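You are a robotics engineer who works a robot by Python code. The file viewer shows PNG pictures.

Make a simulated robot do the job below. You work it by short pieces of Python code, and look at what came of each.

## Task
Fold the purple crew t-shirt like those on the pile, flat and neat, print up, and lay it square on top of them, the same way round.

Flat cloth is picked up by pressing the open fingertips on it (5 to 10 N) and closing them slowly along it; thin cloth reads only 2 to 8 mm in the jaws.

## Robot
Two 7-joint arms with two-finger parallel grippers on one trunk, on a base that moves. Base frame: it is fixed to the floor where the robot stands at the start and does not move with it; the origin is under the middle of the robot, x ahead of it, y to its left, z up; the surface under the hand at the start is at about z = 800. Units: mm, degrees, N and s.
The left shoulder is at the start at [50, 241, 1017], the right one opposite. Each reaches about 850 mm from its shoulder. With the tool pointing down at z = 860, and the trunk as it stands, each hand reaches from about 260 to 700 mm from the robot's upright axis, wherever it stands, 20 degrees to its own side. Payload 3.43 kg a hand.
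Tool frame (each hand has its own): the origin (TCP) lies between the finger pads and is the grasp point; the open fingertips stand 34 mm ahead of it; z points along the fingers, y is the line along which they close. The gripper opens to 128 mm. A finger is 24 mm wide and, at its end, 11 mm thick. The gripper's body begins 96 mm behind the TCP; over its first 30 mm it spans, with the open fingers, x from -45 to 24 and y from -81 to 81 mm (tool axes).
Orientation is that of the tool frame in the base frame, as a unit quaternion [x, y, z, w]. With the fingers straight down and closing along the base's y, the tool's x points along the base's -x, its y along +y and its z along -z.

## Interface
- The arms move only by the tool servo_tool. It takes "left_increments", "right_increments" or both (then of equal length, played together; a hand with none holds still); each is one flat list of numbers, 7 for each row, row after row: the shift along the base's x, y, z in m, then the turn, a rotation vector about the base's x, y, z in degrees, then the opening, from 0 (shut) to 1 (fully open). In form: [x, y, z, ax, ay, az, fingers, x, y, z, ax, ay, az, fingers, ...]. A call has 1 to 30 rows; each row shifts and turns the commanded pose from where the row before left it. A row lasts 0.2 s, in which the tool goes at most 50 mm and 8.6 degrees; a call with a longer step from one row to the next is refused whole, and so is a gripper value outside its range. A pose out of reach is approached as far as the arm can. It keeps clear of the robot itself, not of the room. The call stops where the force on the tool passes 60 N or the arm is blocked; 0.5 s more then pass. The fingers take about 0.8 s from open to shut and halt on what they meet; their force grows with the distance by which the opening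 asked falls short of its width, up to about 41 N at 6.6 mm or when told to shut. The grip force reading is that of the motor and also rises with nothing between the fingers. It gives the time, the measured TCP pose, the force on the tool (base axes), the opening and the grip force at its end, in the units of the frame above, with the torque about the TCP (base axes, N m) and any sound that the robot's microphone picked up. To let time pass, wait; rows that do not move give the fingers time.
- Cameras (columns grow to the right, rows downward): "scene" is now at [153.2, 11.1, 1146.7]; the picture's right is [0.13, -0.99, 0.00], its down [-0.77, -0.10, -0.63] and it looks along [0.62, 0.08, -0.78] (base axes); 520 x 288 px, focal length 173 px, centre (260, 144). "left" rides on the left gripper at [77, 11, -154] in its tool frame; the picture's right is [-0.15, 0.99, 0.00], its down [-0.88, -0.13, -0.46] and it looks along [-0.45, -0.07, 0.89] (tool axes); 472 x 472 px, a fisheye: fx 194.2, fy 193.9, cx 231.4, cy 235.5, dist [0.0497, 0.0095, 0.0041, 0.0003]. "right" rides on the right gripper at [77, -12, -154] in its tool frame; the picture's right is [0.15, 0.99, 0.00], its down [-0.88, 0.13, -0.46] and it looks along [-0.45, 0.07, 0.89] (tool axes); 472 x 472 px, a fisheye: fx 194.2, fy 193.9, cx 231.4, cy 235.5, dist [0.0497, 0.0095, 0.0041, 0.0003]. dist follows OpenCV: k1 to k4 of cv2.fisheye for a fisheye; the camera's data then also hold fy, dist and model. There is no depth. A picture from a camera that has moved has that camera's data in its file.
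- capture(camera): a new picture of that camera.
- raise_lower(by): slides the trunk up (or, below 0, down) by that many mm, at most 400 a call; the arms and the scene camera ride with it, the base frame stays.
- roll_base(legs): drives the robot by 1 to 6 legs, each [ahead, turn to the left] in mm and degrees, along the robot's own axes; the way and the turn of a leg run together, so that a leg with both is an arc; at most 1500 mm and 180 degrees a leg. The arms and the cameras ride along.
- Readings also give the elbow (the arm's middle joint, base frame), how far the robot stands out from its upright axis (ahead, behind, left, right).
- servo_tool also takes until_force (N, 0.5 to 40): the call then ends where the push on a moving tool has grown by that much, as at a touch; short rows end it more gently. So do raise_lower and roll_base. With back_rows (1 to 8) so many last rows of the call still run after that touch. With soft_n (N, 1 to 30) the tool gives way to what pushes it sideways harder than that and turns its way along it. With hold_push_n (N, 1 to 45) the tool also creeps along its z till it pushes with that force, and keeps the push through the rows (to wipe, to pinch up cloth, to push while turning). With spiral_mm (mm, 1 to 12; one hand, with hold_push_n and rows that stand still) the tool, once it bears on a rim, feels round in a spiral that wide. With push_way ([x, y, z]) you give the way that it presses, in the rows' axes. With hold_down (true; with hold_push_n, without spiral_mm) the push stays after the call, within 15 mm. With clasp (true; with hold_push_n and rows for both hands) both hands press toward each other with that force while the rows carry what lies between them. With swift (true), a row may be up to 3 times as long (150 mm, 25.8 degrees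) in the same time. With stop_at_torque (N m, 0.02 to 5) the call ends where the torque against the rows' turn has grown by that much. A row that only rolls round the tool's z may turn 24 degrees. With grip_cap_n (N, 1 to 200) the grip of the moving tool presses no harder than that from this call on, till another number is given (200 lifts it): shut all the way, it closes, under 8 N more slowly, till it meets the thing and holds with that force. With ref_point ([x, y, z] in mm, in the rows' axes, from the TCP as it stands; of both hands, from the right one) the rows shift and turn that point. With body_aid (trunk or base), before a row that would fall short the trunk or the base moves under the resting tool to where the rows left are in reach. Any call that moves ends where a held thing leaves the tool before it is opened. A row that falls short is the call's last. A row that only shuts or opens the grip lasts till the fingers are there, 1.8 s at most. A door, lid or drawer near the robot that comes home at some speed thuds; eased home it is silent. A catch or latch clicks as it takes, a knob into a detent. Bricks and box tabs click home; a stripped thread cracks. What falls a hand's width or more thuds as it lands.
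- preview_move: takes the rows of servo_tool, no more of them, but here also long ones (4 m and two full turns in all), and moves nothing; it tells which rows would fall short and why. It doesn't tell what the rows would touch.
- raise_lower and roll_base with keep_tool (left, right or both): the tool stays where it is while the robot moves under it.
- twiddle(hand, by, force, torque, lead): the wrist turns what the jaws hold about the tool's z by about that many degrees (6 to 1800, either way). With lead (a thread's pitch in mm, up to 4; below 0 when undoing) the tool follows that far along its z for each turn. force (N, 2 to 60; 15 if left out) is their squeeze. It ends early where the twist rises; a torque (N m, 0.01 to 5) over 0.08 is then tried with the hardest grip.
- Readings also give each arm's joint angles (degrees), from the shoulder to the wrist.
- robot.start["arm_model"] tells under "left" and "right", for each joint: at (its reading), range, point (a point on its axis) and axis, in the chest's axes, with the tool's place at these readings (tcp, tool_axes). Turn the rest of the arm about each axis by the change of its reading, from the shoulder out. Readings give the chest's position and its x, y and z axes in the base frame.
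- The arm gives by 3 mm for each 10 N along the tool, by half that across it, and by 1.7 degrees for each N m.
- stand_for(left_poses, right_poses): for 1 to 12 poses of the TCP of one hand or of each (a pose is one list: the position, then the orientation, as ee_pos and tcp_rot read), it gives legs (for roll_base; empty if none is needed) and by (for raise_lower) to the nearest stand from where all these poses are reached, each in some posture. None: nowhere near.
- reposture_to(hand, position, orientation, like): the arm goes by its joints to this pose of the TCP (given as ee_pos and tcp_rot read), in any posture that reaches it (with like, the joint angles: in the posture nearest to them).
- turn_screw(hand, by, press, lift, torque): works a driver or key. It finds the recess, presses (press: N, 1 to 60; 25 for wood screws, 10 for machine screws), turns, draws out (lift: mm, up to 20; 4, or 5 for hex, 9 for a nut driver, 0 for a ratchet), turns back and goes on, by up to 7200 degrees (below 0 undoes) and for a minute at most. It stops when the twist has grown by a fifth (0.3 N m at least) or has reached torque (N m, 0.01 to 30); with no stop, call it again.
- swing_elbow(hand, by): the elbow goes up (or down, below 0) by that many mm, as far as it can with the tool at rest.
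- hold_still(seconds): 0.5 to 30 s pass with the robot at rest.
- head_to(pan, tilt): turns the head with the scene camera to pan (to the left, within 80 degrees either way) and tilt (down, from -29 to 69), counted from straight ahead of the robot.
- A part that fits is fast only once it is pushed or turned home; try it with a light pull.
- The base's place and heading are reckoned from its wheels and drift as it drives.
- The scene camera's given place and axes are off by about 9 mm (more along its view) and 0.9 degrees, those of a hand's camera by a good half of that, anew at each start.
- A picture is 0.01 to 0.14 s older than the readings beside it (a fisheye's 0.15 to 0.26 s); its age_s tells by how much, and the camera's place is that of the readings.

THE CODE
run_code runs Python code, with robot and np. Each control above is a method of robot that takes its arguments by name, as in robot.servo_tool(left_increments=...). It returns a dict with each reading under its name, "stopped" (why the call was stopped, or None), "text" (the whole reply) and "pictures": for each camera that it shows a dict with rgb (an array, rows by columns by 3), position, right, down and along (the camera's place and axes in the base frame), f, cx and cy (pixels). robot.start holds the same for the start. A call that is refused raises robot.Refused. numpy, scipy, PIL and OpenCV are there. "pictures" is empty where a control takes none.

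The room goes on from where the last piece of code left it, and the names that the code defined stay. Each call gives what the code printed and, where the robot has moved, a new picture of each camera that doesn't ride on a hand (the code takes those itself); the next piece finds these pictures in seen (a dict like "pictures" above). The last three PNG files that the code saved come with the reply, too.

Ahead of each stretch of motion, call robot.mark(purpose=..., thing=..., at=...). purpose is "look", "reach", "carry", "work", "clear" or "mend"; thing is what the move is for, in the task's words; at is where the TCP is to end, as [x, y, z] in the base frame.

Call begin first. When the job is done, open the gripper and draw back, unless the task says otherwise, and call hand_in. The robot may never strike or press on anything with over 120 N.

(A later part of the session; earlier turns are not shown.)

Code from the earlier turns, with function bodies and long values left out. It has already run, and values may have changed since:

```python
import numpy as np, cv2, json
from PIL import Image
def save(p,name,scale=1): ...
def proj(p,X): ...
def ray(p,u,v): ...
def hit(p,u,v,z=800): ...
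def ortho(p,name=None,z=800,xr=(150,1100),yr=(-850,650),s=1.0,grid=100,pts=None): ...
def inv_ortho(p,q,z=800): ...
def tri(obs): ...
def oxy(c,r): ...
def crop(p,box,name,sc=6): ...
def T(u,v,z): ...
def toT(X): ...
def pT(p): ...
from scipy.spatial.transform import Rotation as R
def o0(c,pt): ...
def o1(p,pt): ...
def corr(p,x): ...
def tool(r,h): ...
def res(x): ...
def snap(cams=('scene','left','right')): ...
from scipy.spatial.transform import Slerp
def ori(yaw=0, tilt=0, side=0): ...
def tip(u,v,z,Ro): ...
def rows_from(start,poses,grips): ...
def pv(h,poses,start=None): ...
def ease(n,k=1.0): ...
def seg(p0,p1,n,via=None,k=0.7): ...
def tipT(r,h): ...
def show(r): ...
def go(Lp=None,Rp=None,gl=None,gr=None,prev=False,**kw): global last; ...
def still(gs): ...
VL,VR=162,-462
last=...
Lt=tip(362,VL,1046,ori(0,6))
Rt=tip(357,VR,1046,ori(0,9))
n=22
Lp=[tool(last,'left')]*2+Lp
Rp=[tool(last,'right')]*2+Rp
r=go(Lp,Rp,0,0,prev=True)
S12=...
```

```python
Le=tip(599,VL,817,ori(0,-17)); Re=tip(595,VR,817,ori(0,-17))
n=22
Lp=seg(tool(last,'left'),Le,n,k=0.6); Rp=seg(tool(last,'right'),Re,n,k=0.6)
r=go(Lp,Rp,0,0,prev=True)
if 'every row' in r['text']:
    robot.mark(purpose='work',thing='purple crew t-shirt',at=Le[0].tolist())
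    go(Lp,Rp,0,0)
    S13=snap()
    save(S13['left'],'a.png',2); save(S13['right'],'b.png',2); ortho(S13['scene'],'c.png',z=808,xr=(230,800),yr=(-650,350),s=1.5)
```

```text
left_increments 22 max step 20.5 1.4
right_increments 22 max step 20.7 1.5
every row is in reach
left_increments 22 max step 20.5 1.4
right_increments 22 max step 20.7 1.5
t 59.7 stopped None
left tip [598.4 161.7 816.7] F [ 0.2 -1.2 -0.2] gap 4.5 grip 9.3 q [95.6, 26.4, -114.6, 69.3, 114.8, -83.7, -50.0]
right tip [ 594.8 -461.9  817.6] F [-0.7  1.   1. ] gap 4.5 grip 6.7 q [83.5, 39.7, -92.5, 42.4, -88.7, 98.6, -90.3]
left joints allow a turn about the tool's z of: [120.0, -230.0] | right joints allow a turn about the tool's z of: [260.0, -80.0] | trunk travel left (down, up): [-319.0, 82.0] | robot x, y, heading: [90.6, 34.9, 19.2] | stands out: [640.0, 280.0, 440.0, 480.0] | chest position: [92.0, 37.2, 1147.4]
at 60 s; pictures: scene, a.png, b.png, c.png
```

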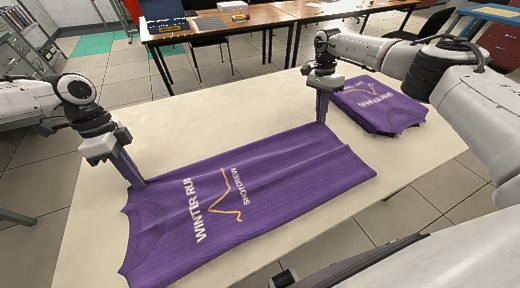

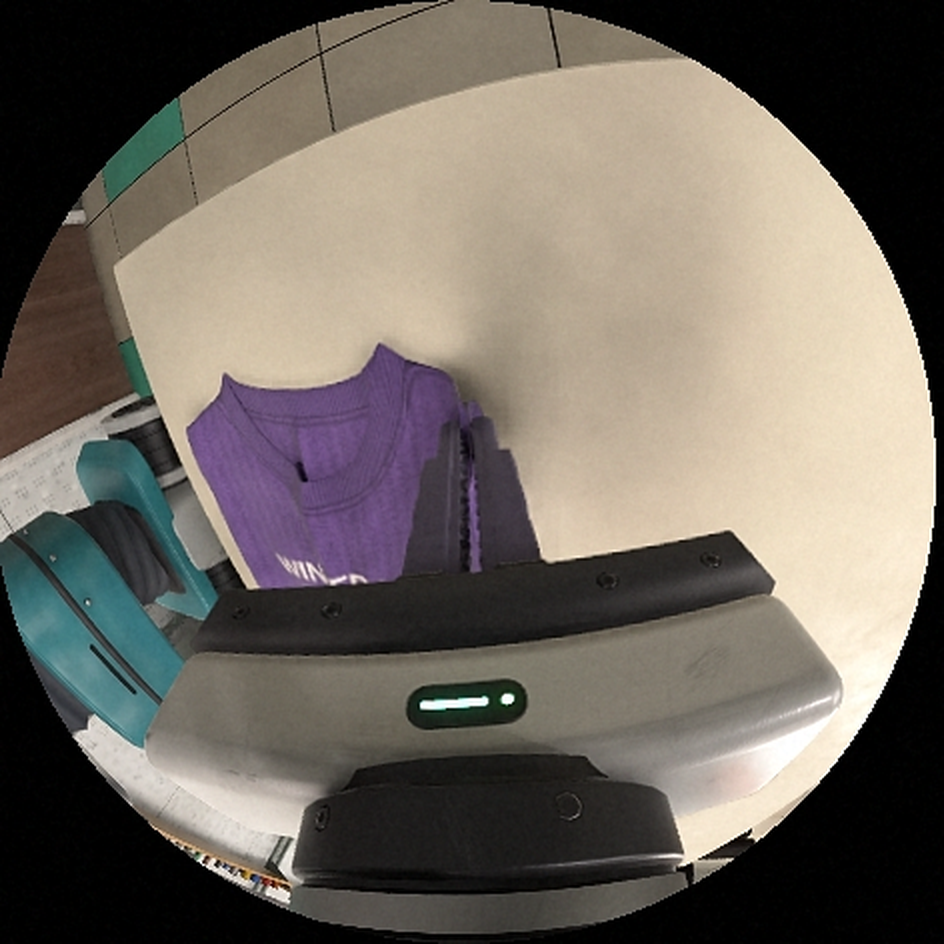

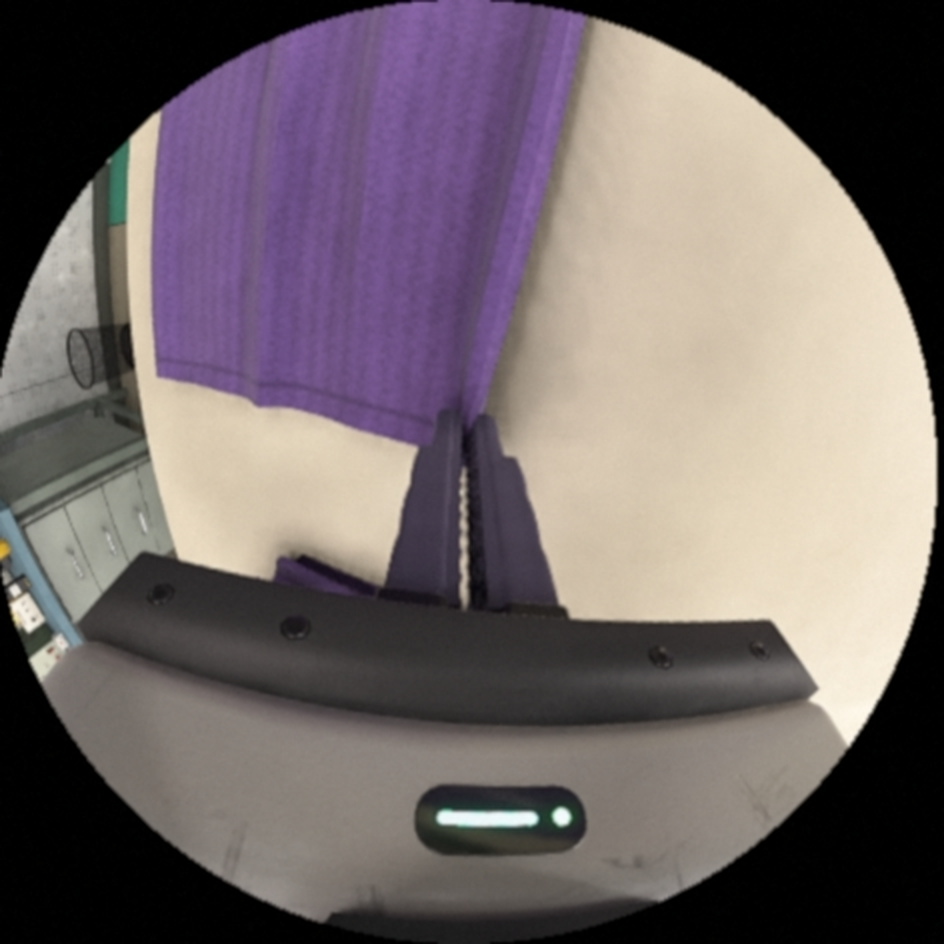

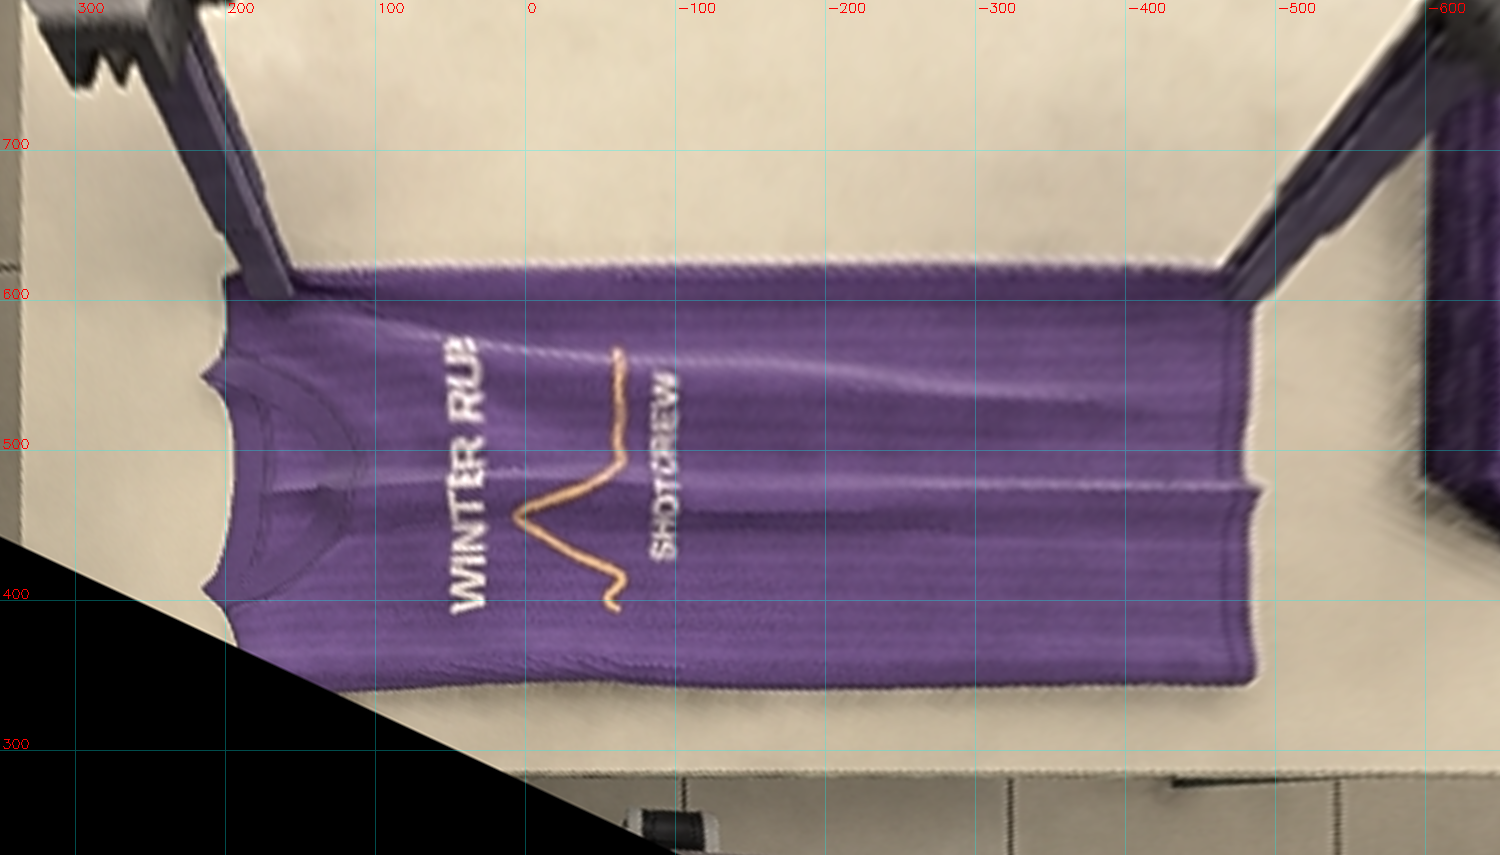

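```python
Le=tip(617,VL,816,ori(0,-17)); Re=tip(612,VR,816,ori(0,-16))
n=4
Lp=seg(tool(last,'left'),Le,n,k=0.6); Rp=seg(tool(last,'right'),Re,n,k=0.6)
r=go(Lp,Rp,0,0,prev=True)
if 'every row' in r['text']:
    robot.mark(purpose='work',thing='purple crew t-shirt',at=Le[0].tolist())
    go(Lp,Rp,0,0)
    S14=snap()
    save(S14['left'],'a.png',2); save(S14['right'],'b.png',2); ortho(S14['scene'],'c.png',z=808,xr=(230,800),yr=(-650,350),s=1.5)
```

```text
left_increments 4 max step 5.9 0.2
right_increments 4 max step 5.3 0.2
every row is in reach
left_increments 4 max step 5.9 0.2
right_increments 4 max step 5.3 0.2
t 63.6 stopped None
left tip [617.3 162.1 816.5] F [-1.1 -1.7 -1. ] gap 4.5 grip 9.1 q [94.6, 22.7, -115.2, 61.6, 116.0, -85.3, -53.7]
right tip [ 612.5 -461.6  815.6] F [-0.1  1.2  0. ] gap 4.5 grip 6.6 q [83.2, 34.2, -92.4, 32.0, -88.9, 98.0, -95.2]
left joints allow a turn about the tool's z of: [120.0, -230.0] | right joints allow a turn about the tool's z of: [260.0, -70.0] | trunk travel left (down, up): [-319.0, 82.0] | robot x, y, heading: [90.6, 34.9, 19.2] | stands out: [660.0, 280.0, 420.0, 480.0] | chest position: [92.2, 37.4, 1148.7]
at 64 s; pictures: scene, a.png, b.png, c.png
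```

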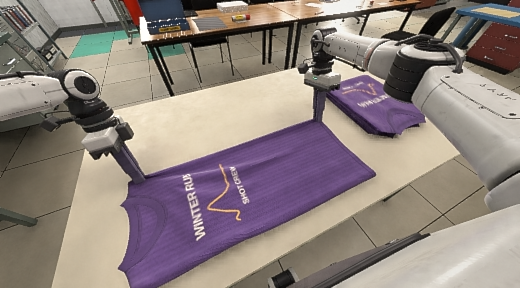

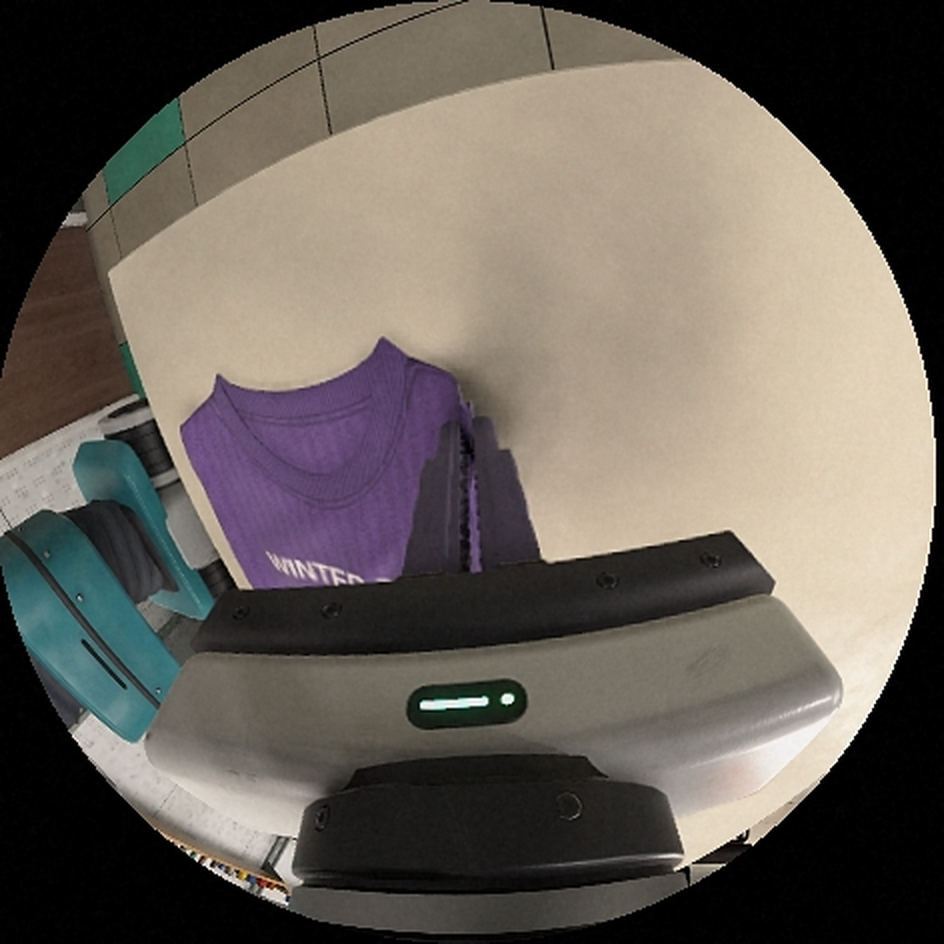

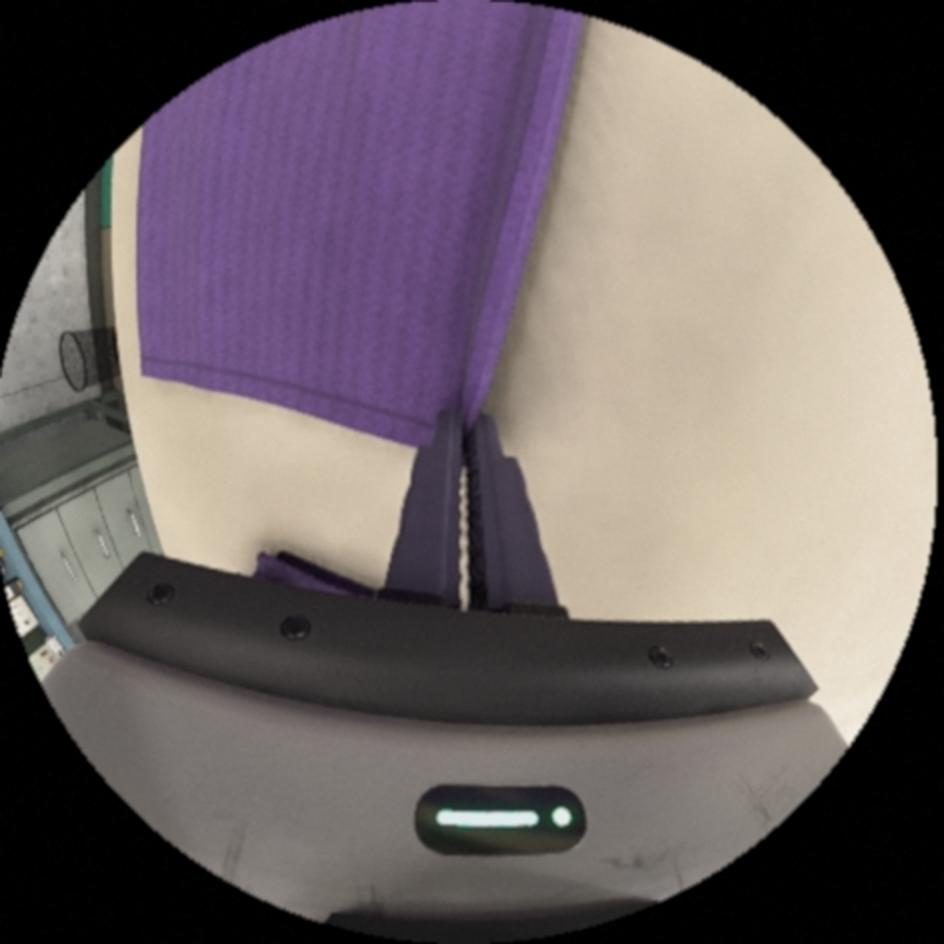

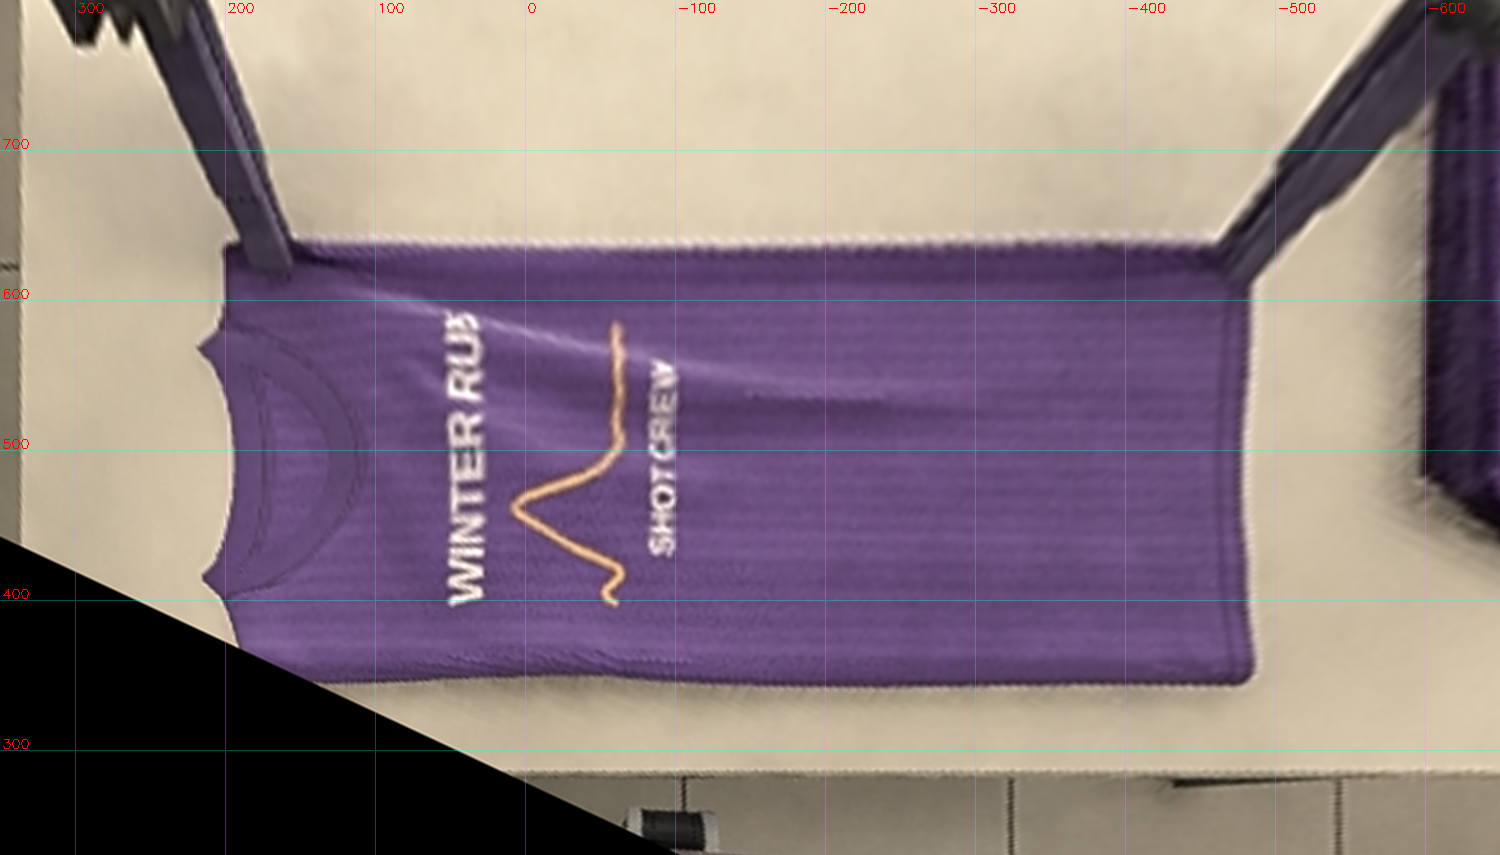

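```python
Le=tip(621,VL,821,ori(0,-15)); Re=tip(616,VR,821,ori(0,-14))
robot.mark(purpose='clear',thing='purple crew t-shirt',at=Le[0].tolist())
gs=[12/128,22/128,32/128,44/128,44/128]
go(seg(tool(last,'left'),Le,5),seg(tool(last,'right'),Re,5),gs,gs)
S15=snap()
save(S15['left'],'a.png',2); save(S15['right'],'b.png',2); ortho(S15['scene'],'c.png',z=808,xr=(230,800),yr=(-650,350),s=1.5)
```

```text
left_increments 5 max step 1.5 0.6
right_increments 5 max step 1.7 0.6
t 65.2 stopped None
left tip [621.6 162.4 820.8] F [ 0.8 -3.  -0.2] gap 44.5 grip 0.0 q [95.5, 23.7, -115.0, 63.6, 114.9, -84.0, -52.1]
right tip [ 615.7 -462.7  820.6] F [2.2 2.1 0. ] gap 44.5 grip 0.0 q [84.0, 37.3, -92.2, 38.2, -89.4, 96.5, -92.4]
left joints allow a turn about the tool's z of: [120.0, -230.0] | right joints allow a turn about the tool's z of: [260.0, -80.0] | trunk travel left (down, up): [-319.0, 82.0] | robot x, y, heading: [90.6, 34.9, 19.2] | stands out: [650.0, 280.0, 420.0, 480.0] | chest position: [92.0, 37.3, 1148.7]
at 65 s; pictures: scene, a.png, b.png, c.png
```

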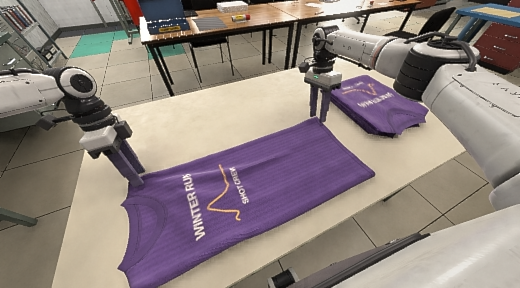

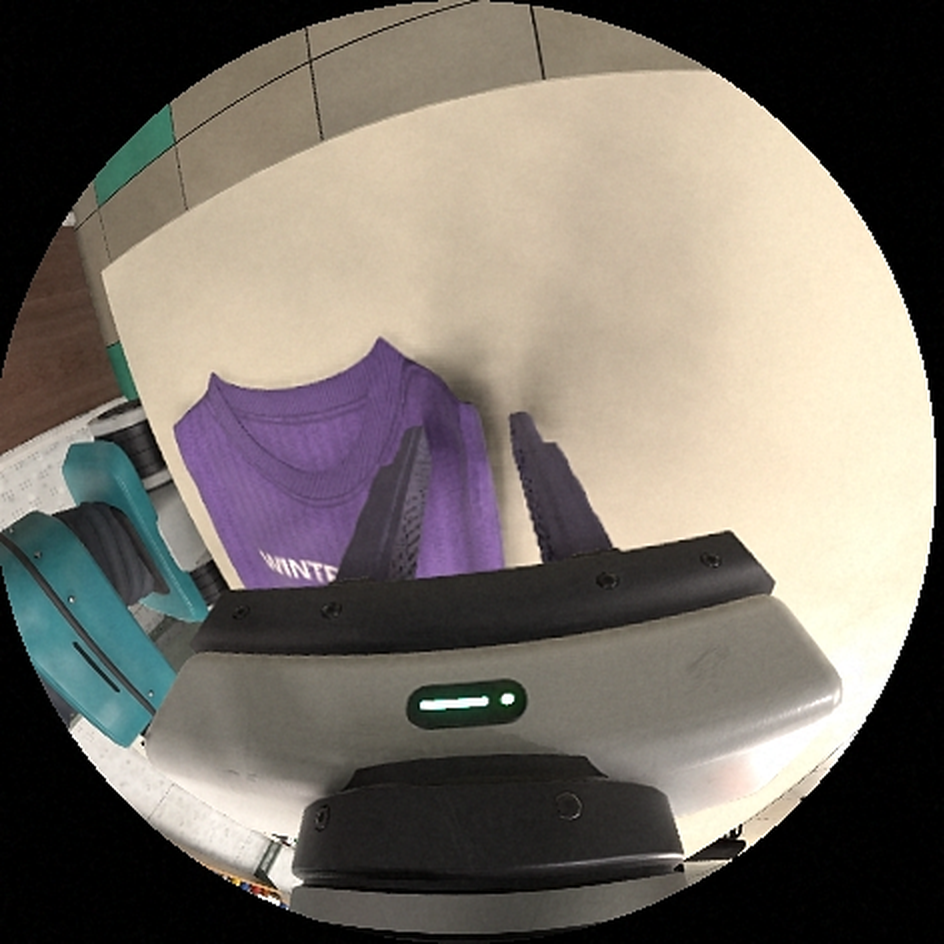

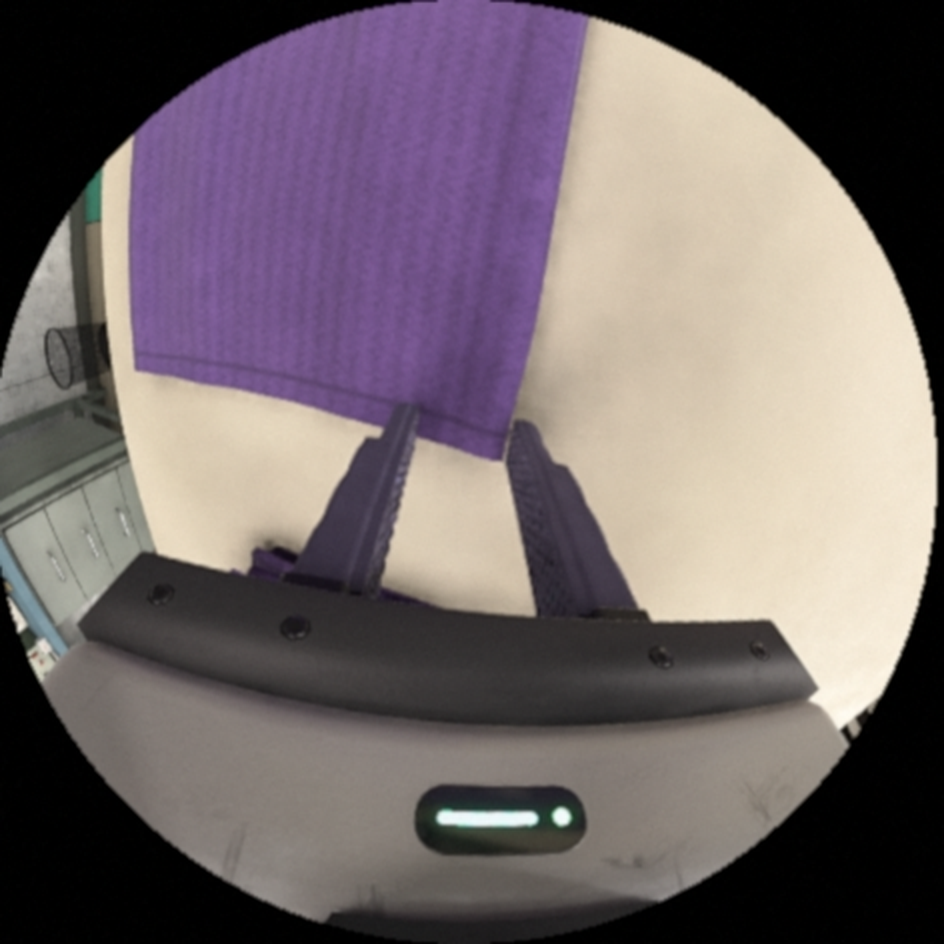

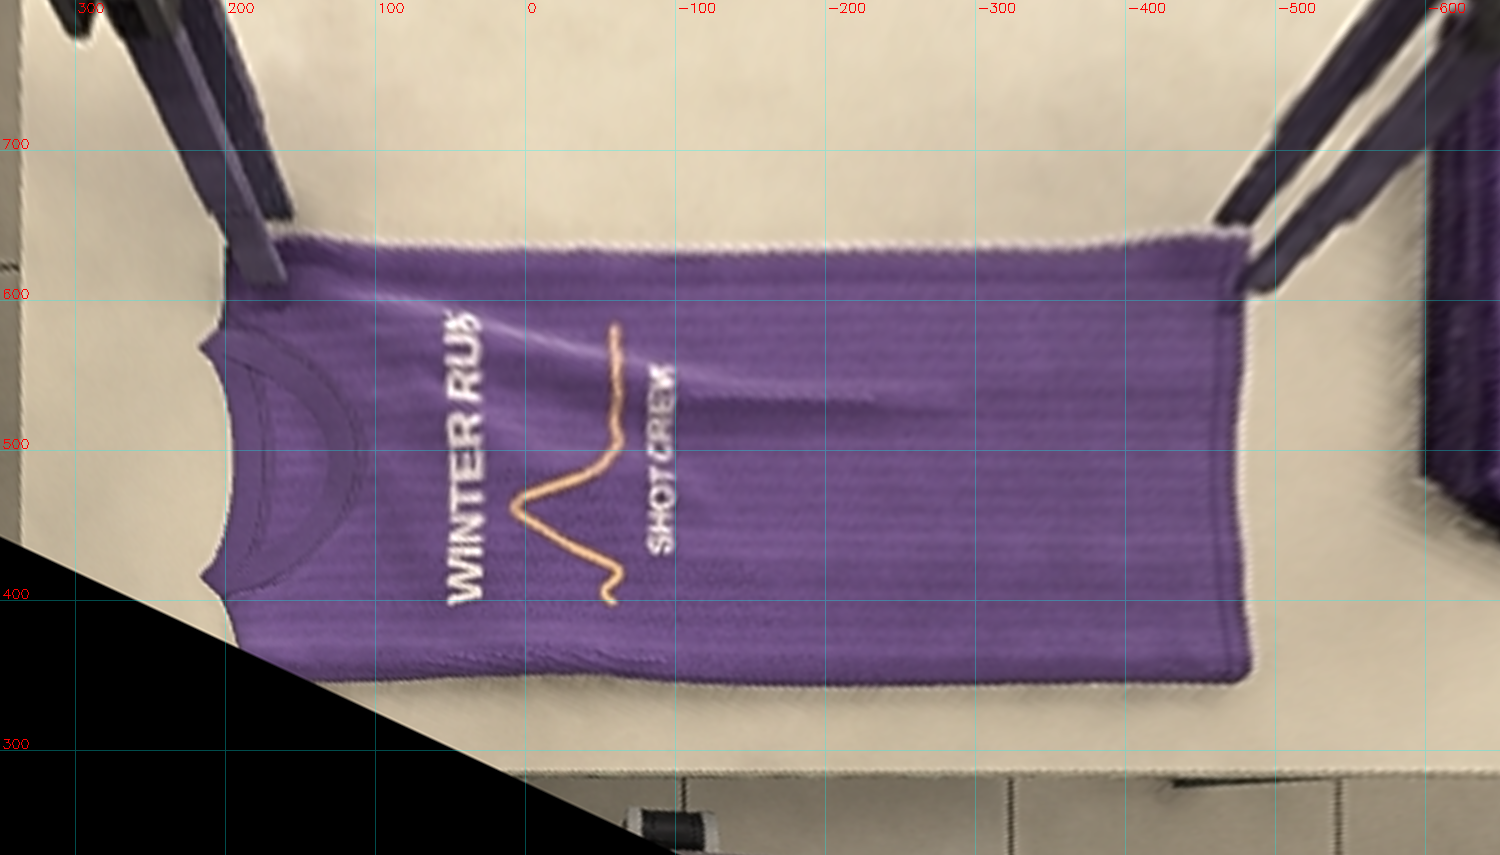

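```python
VM=-152; UL,UR=583,391
G3=60/128
def pair(uc,vc,z,yaw,half,tl=0,tr=0,side=0):
    # yaw -90: left hand on the far side; yaw 0: left hand on the left
    a=np.radians(yaw); d=np.array([-np.sin(a),np.cos(a)])
    return (tip(uc+half*d[0],vc+half*d[1],z,ori(yaw,tl,side)),tip(uc-half*d[0],vc-half*d[1],z,ori(yaw,tr,side)))
Lh=tip(UL,VM,835,ori(-90)); Rh=tip(UR,VM,835,ori(-90))
for vtop,ztop,sd in [(-152,1170,0),(-100,1170,-10),(-80,1170,-15),(-60,1170,-15)]:
    Lp=[tip(620,140,900,ori(-10,-8)),tip(595,-100,900,ori(-75)),Lh,tip(UL,VM,806,ori(-90))]
    Rp=[tip(600,-440,900,ori(-10,-8)),tip(420,-200,900,ori(-75)),Rh,tip(UR,VM,806,ori(-90))]
    for f in (0.33,0.66,1):
        a,b=pair(487,VM+(vtop-VM)*f,806+(ztop-806)*f,-90,96,side=sd*f); Lp.append(a);Rp.append(b)
    for yw,vc in ((-60,-60),(-30,-40),(-3,-22)):
        a,b=pair(487,vc,1200,yw,96,10*(90+yw)/90,10*(90+yw)/90,side=sd*(-yw)/90); Lp.append(a);Rp.append(b)
    print(vtop,ztop,sd); r=go(Lp,Rp,.4,.4,prev=True)
```

```text
-152 1170 0
left_increments 10 max step 241.8 65.4
right_increments 10 max step 302.9 65.4
left hand would fall short: row 6, 7, 8 (row 6: the arm would meet the robot's body; short by 89.0 mm and 0.0 degrees; another posture of the arm reaches the last pose; with body_aid the robot looks for a place from which the rows are in reach)
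-100 1170 -10
left_increments 10 max step 241.8 65.4
right_increments 10 max step 302.9 65.4
every row is in reach
-80 1170 -15
left_increments 10 max step 241.8 65.4
right_increments 10 max step 302.9 65.4
every row is in reach
-60 1170 -15
left_increments 10 max step 241.8 65.4
right_increments 10 max step 302.9 65.4
every row is in reach
at 65 s; pictures: scene
```

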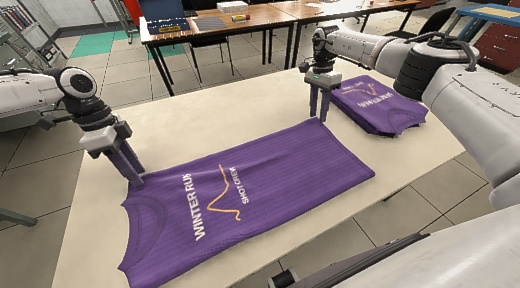

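```python
def bez(p0,p1,vias,n,k=0.7,rot_delay=0.0):
    from math import comb
    pts=[p0[0]]+list(vias)+[p1[0]]; m=len(pts)-1
    sl=Slerp([0,1],R.concatenate([p0[1],p1[1]])); out=[]
    for t in ease(n,k):
        t=min(t,1); q=sum(comb(m,i)*(1-t)**(m-i)*t**i*pts[i] for i in range(m+1))
        s=np.clip((t-rot_delay)/(1-rot_delay),0,1)
        out.append((q,sl(s)))
    return out
Lh=tip(UL,VM,836,ori(-90)); Rh=tip(UR,VM,836,ori(-90))
n=19
Lp=bez(tool(last,'left'),Lh,[T(645,162,970),T(595,-110,920)],n,rot_delay=0.1); Rp=bez(tool(last,'right'),Rh,[T(635,-463,970),T(400,-200,920)],n,rot_delay=0.1)
g=[44/128]*6+[52/128]*3+[G3]*10
r=go(Lp,Rp,g,g,prev=True)
if 'every row' in r['text']:
    robot.mark(purpose='reach',thing='purple crew t-shirt',at=Lh[0].tolist())
    go(Lp,Rp,g,g)
    S16=snap()
    a=ortho(S16['left'],z=810,xr=(280,760),yr=(-520,260),s=1.8,grid=50,pts=[(UL,VM),(UR,VM)])
    b=ortho(S16['right'],z=810,xr=(280,760),yr=(-520,260),s=1.8,grid=50,pts=[(UL,VM),(UR,VM)])
    Image.fromarray(a).save('a.png');Image.fromarray(b).save('b.png')
    ortho(S16['scene'],'c.png',z=808,xr=(230,800),yr=(-650,350),s=1.5)
```

```text
left_increments 19 max step 32.8 7.5
right_increments 19 max step 40.8 7.4
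every row is in reach
left_increments 19 max step 32.8 7.5
right_increments 19 max step 40.8 7.4
t 69.4 stopped None
left tip [ 582.5 -152.3  835.3] F [ 1.1 -0.2  0. ] gap 60.5 grip 0.1 q [92.9, -17.6, -106.2, 47.2, 103.7, -79.5, -113.9]
right tip [ 391.4 -151.5  835.6] F [0.7 1.4 0.4] gap 60.5 grip 0.1 q [85.2, 42.3, -94.6, 134.3, -98.2, 87.0, 89.4]
left joints allow a turn about the tool's z of: [60.0, -40.0] | right joints allow a turn about the tool's z of: [80.0, -260.0] | trunk travel left (down, up): [-319.0, 82.0] | robot x, y, heading: [90.6, 34.9, 19.2] | stands out: [590.0, 280.0, 300.0, 500.0] | chest position: [92.2, 37.3, 1146.6]
at 69 s; pictures: scene, a.png, b.png, c.png
```

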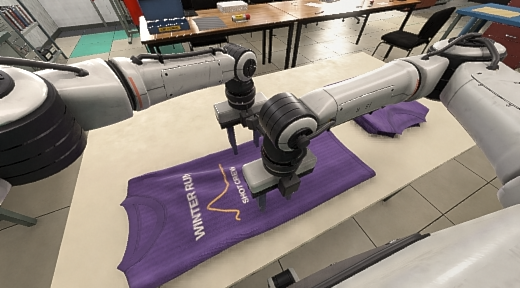

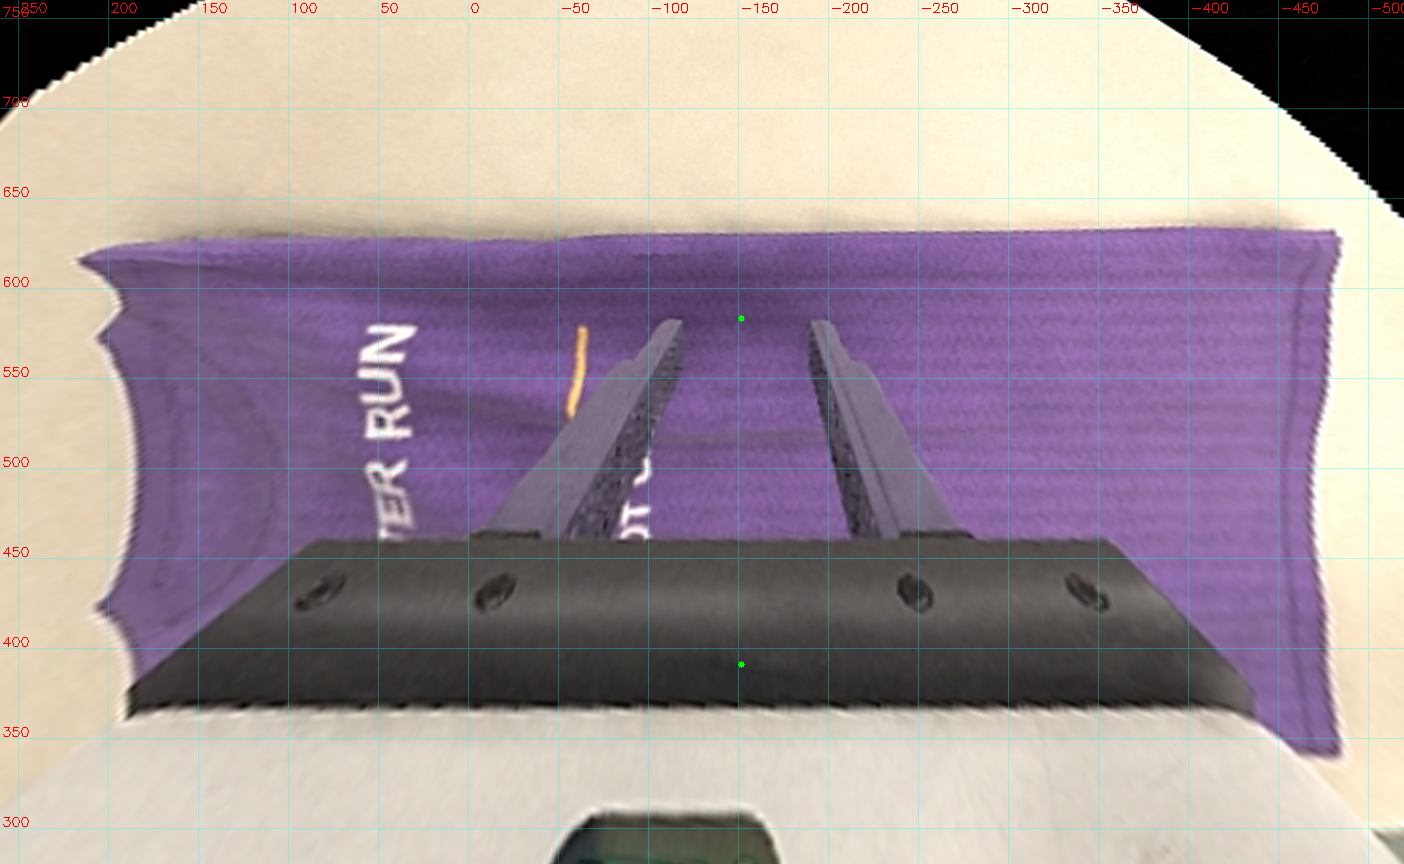

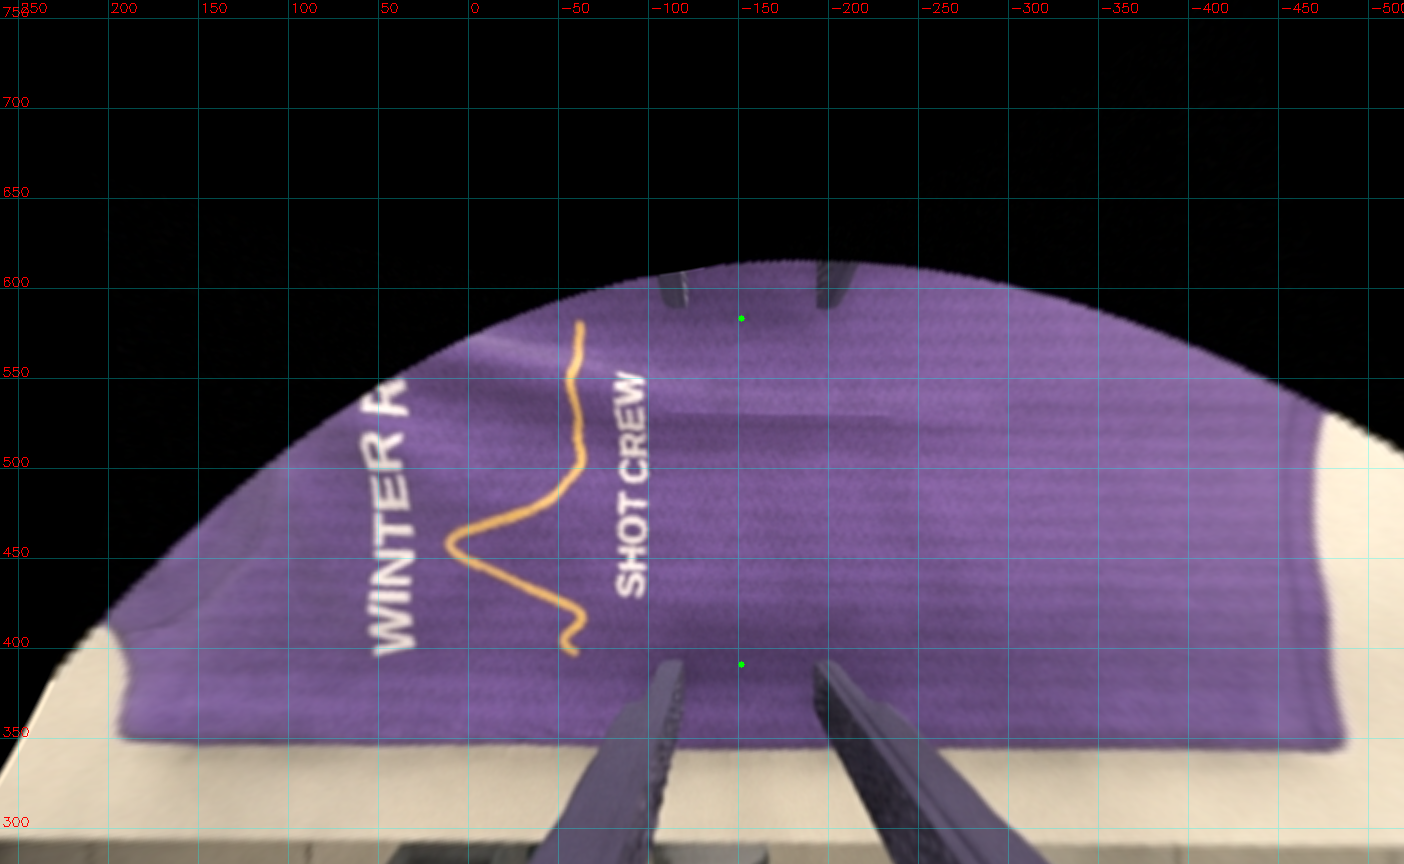

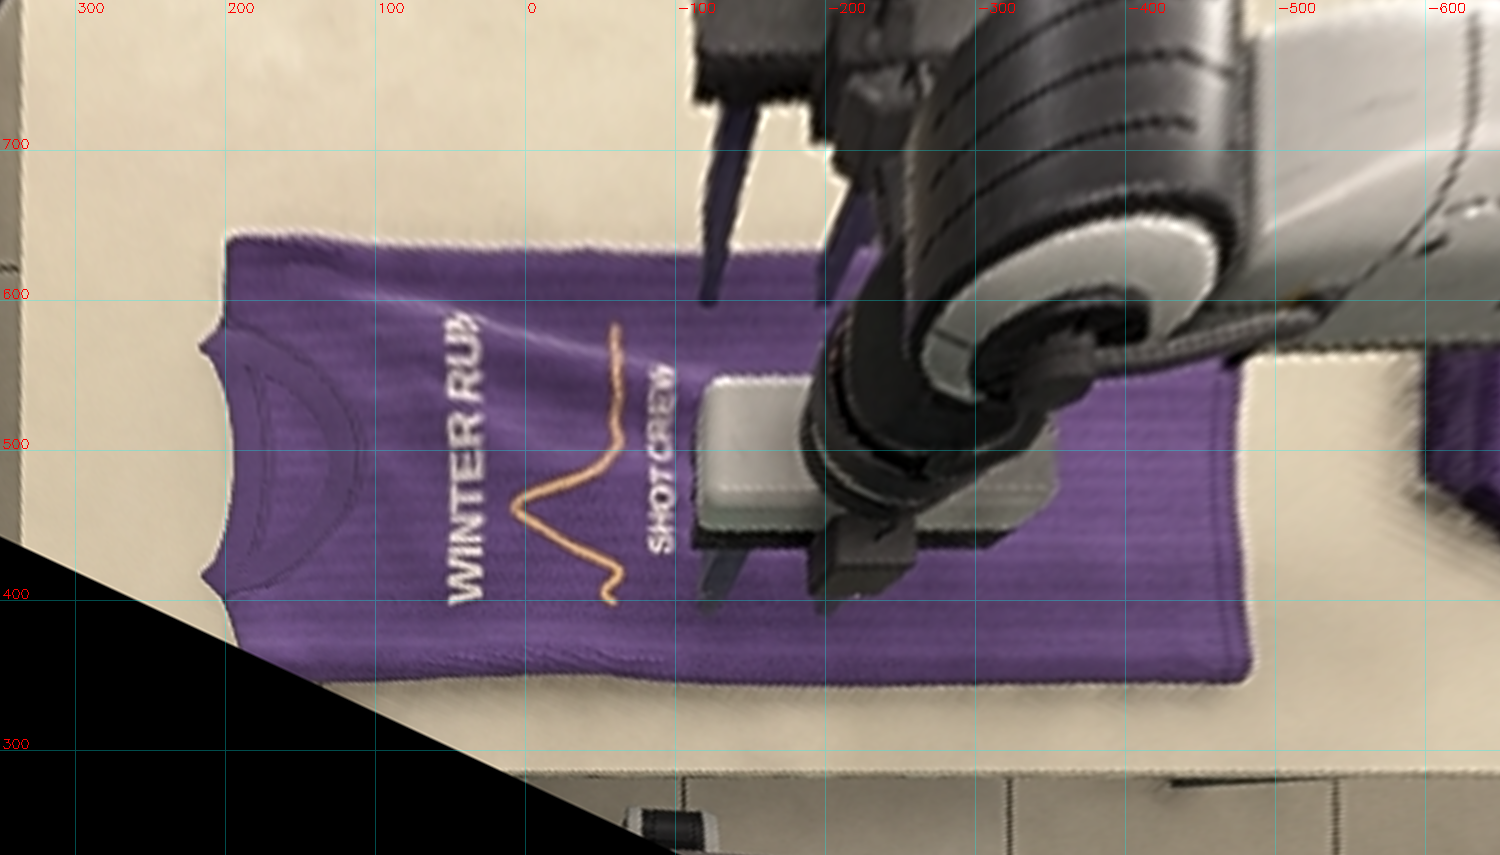

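```python
UL,UR=586,388
Lt=tip(UL,VM,809,ori(-90)); Rt=tip(UR,VM,809,ori(-90))
robot.mark(purpose='reach',thing='purple crew t-shirt',at=Lt[0].tolist())
go(seg(tool(last,'left'),Lt,4),seg(tool(last,'right'),Rt,4),G3,G3)
robot.mark(purpose='work',thing='purple crew t-shirt',at=Lt[0].tolist())
r=robot.servo_tool(left_increments=still([G3]*5),right_increments=still([G3]*5),hold_push_n=8); last={**last,**r}; show(r)
if min(r['left_wrist_force'][2],r['right_wrist_force'][2])>5:
    gs=[g/128 for g in (54,48,42,36,30,24,18,12,0,0)]
    r=robot.servo_tool(left_increments=still(gs),right_increments=still(gs),hold_push_n=8); last={**last,**r}; show(r)
S17=snap()
save(S17['left'],'a.png',2); save(S17['right'],'b.png',2); ortho(S17['scene'],'c.png',z=808,xr=(230,800),yr=(-650,350),s=1.5)
```

```text
left_increments 4 max step 8.6 0.1
right_increments 4 max step 8.6 0.1
t 70.6 stopped None
left tip [ 585.9 -152.1  809.4] F [ 0.7 -1.7 -0.5] gap 60.5 grip 0.2 q [87.9, -18.3, -103.9, 44.3, 98.1, -79.4, -114.9]
right tip [ 388.3 -152.1  809.8] F [-0.   2.6  0. ] gap 60.5 grip 0.1 q [81.9, 42.2, -97.4, 133.9, -103.5, 85.0, 89.5]
left joints allow a turn about the tool's z of: [50.0, -10.0] | right joints allow a turn about the tool's z of: [80.0, -260.0] | trunk travel left (down, up): [-319.0, 82.0] | robot x, y, heading: [90.6, 34.9, 19.2] | stands out: [600.0, 280.0, 300.0, 500.0] | chest position: [92.0, 37.2, 1147.5]
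t 71.7 stopped None
left tip [ 586.1 -152.1  804.7] F [ 1.6 -1.   7.7] gap 60.5 grip 0.0 q [87.2, -18.5, -104.0, 43.7, 97.6, -79.1, -115.2]
right tip [ 388.3 -152.   804.5] F [1.3 0.8 8.8] gap 60.5 grip 0.0 q [81.1, 42.3, -97.9, 133.3, -104.3, 84.5, 89.0]
left joints allow a turn about the tool's z of: [50.0, -100.0] | right joints allow a turn about the tool's z of: [90.0, -260.0] | trunk travel left (down, up): [-319.0, 82.0] | robot x, y, heading: [90.6, 34.8, 19.2] | stands out: [590.0, 280.0, 300.0, 500.0] | chest position: [91.0, 37.1, 1147.7]
t 74.9 stopped None
left tip [ 586.5 -152.7  804.8] F [ 1.8 -0.8  8.3] gap 7.0 grip 27.8 q [87.1, -18.2, -103.8, 44.2, 97.2, -78.8, -114.6]
right tip [ 388.7 -151.8  806.1] F [ 0.4 -0.7  8. ] gap 8.3 grip 23.3 q [81.2, 42.4, -97.6, 133.6, -104.3, 84.6, 89.0]
left joints allow a turn about the tool's z of: [50.0, -100.0] | right joints allow a turn about the tool's z of: [90.0, -260.0] | trunk travel left (down, up): [-319.0, 82.0] | robot x, y, heading: [90.6, 34.9, 19.2] | stands out: [590.0, 280.0, 300.0, 500.0] | chest position: [91.1, 37.2, 1147.5]
at 75 s; pictures: scene, a.png, b.png, c.png
```

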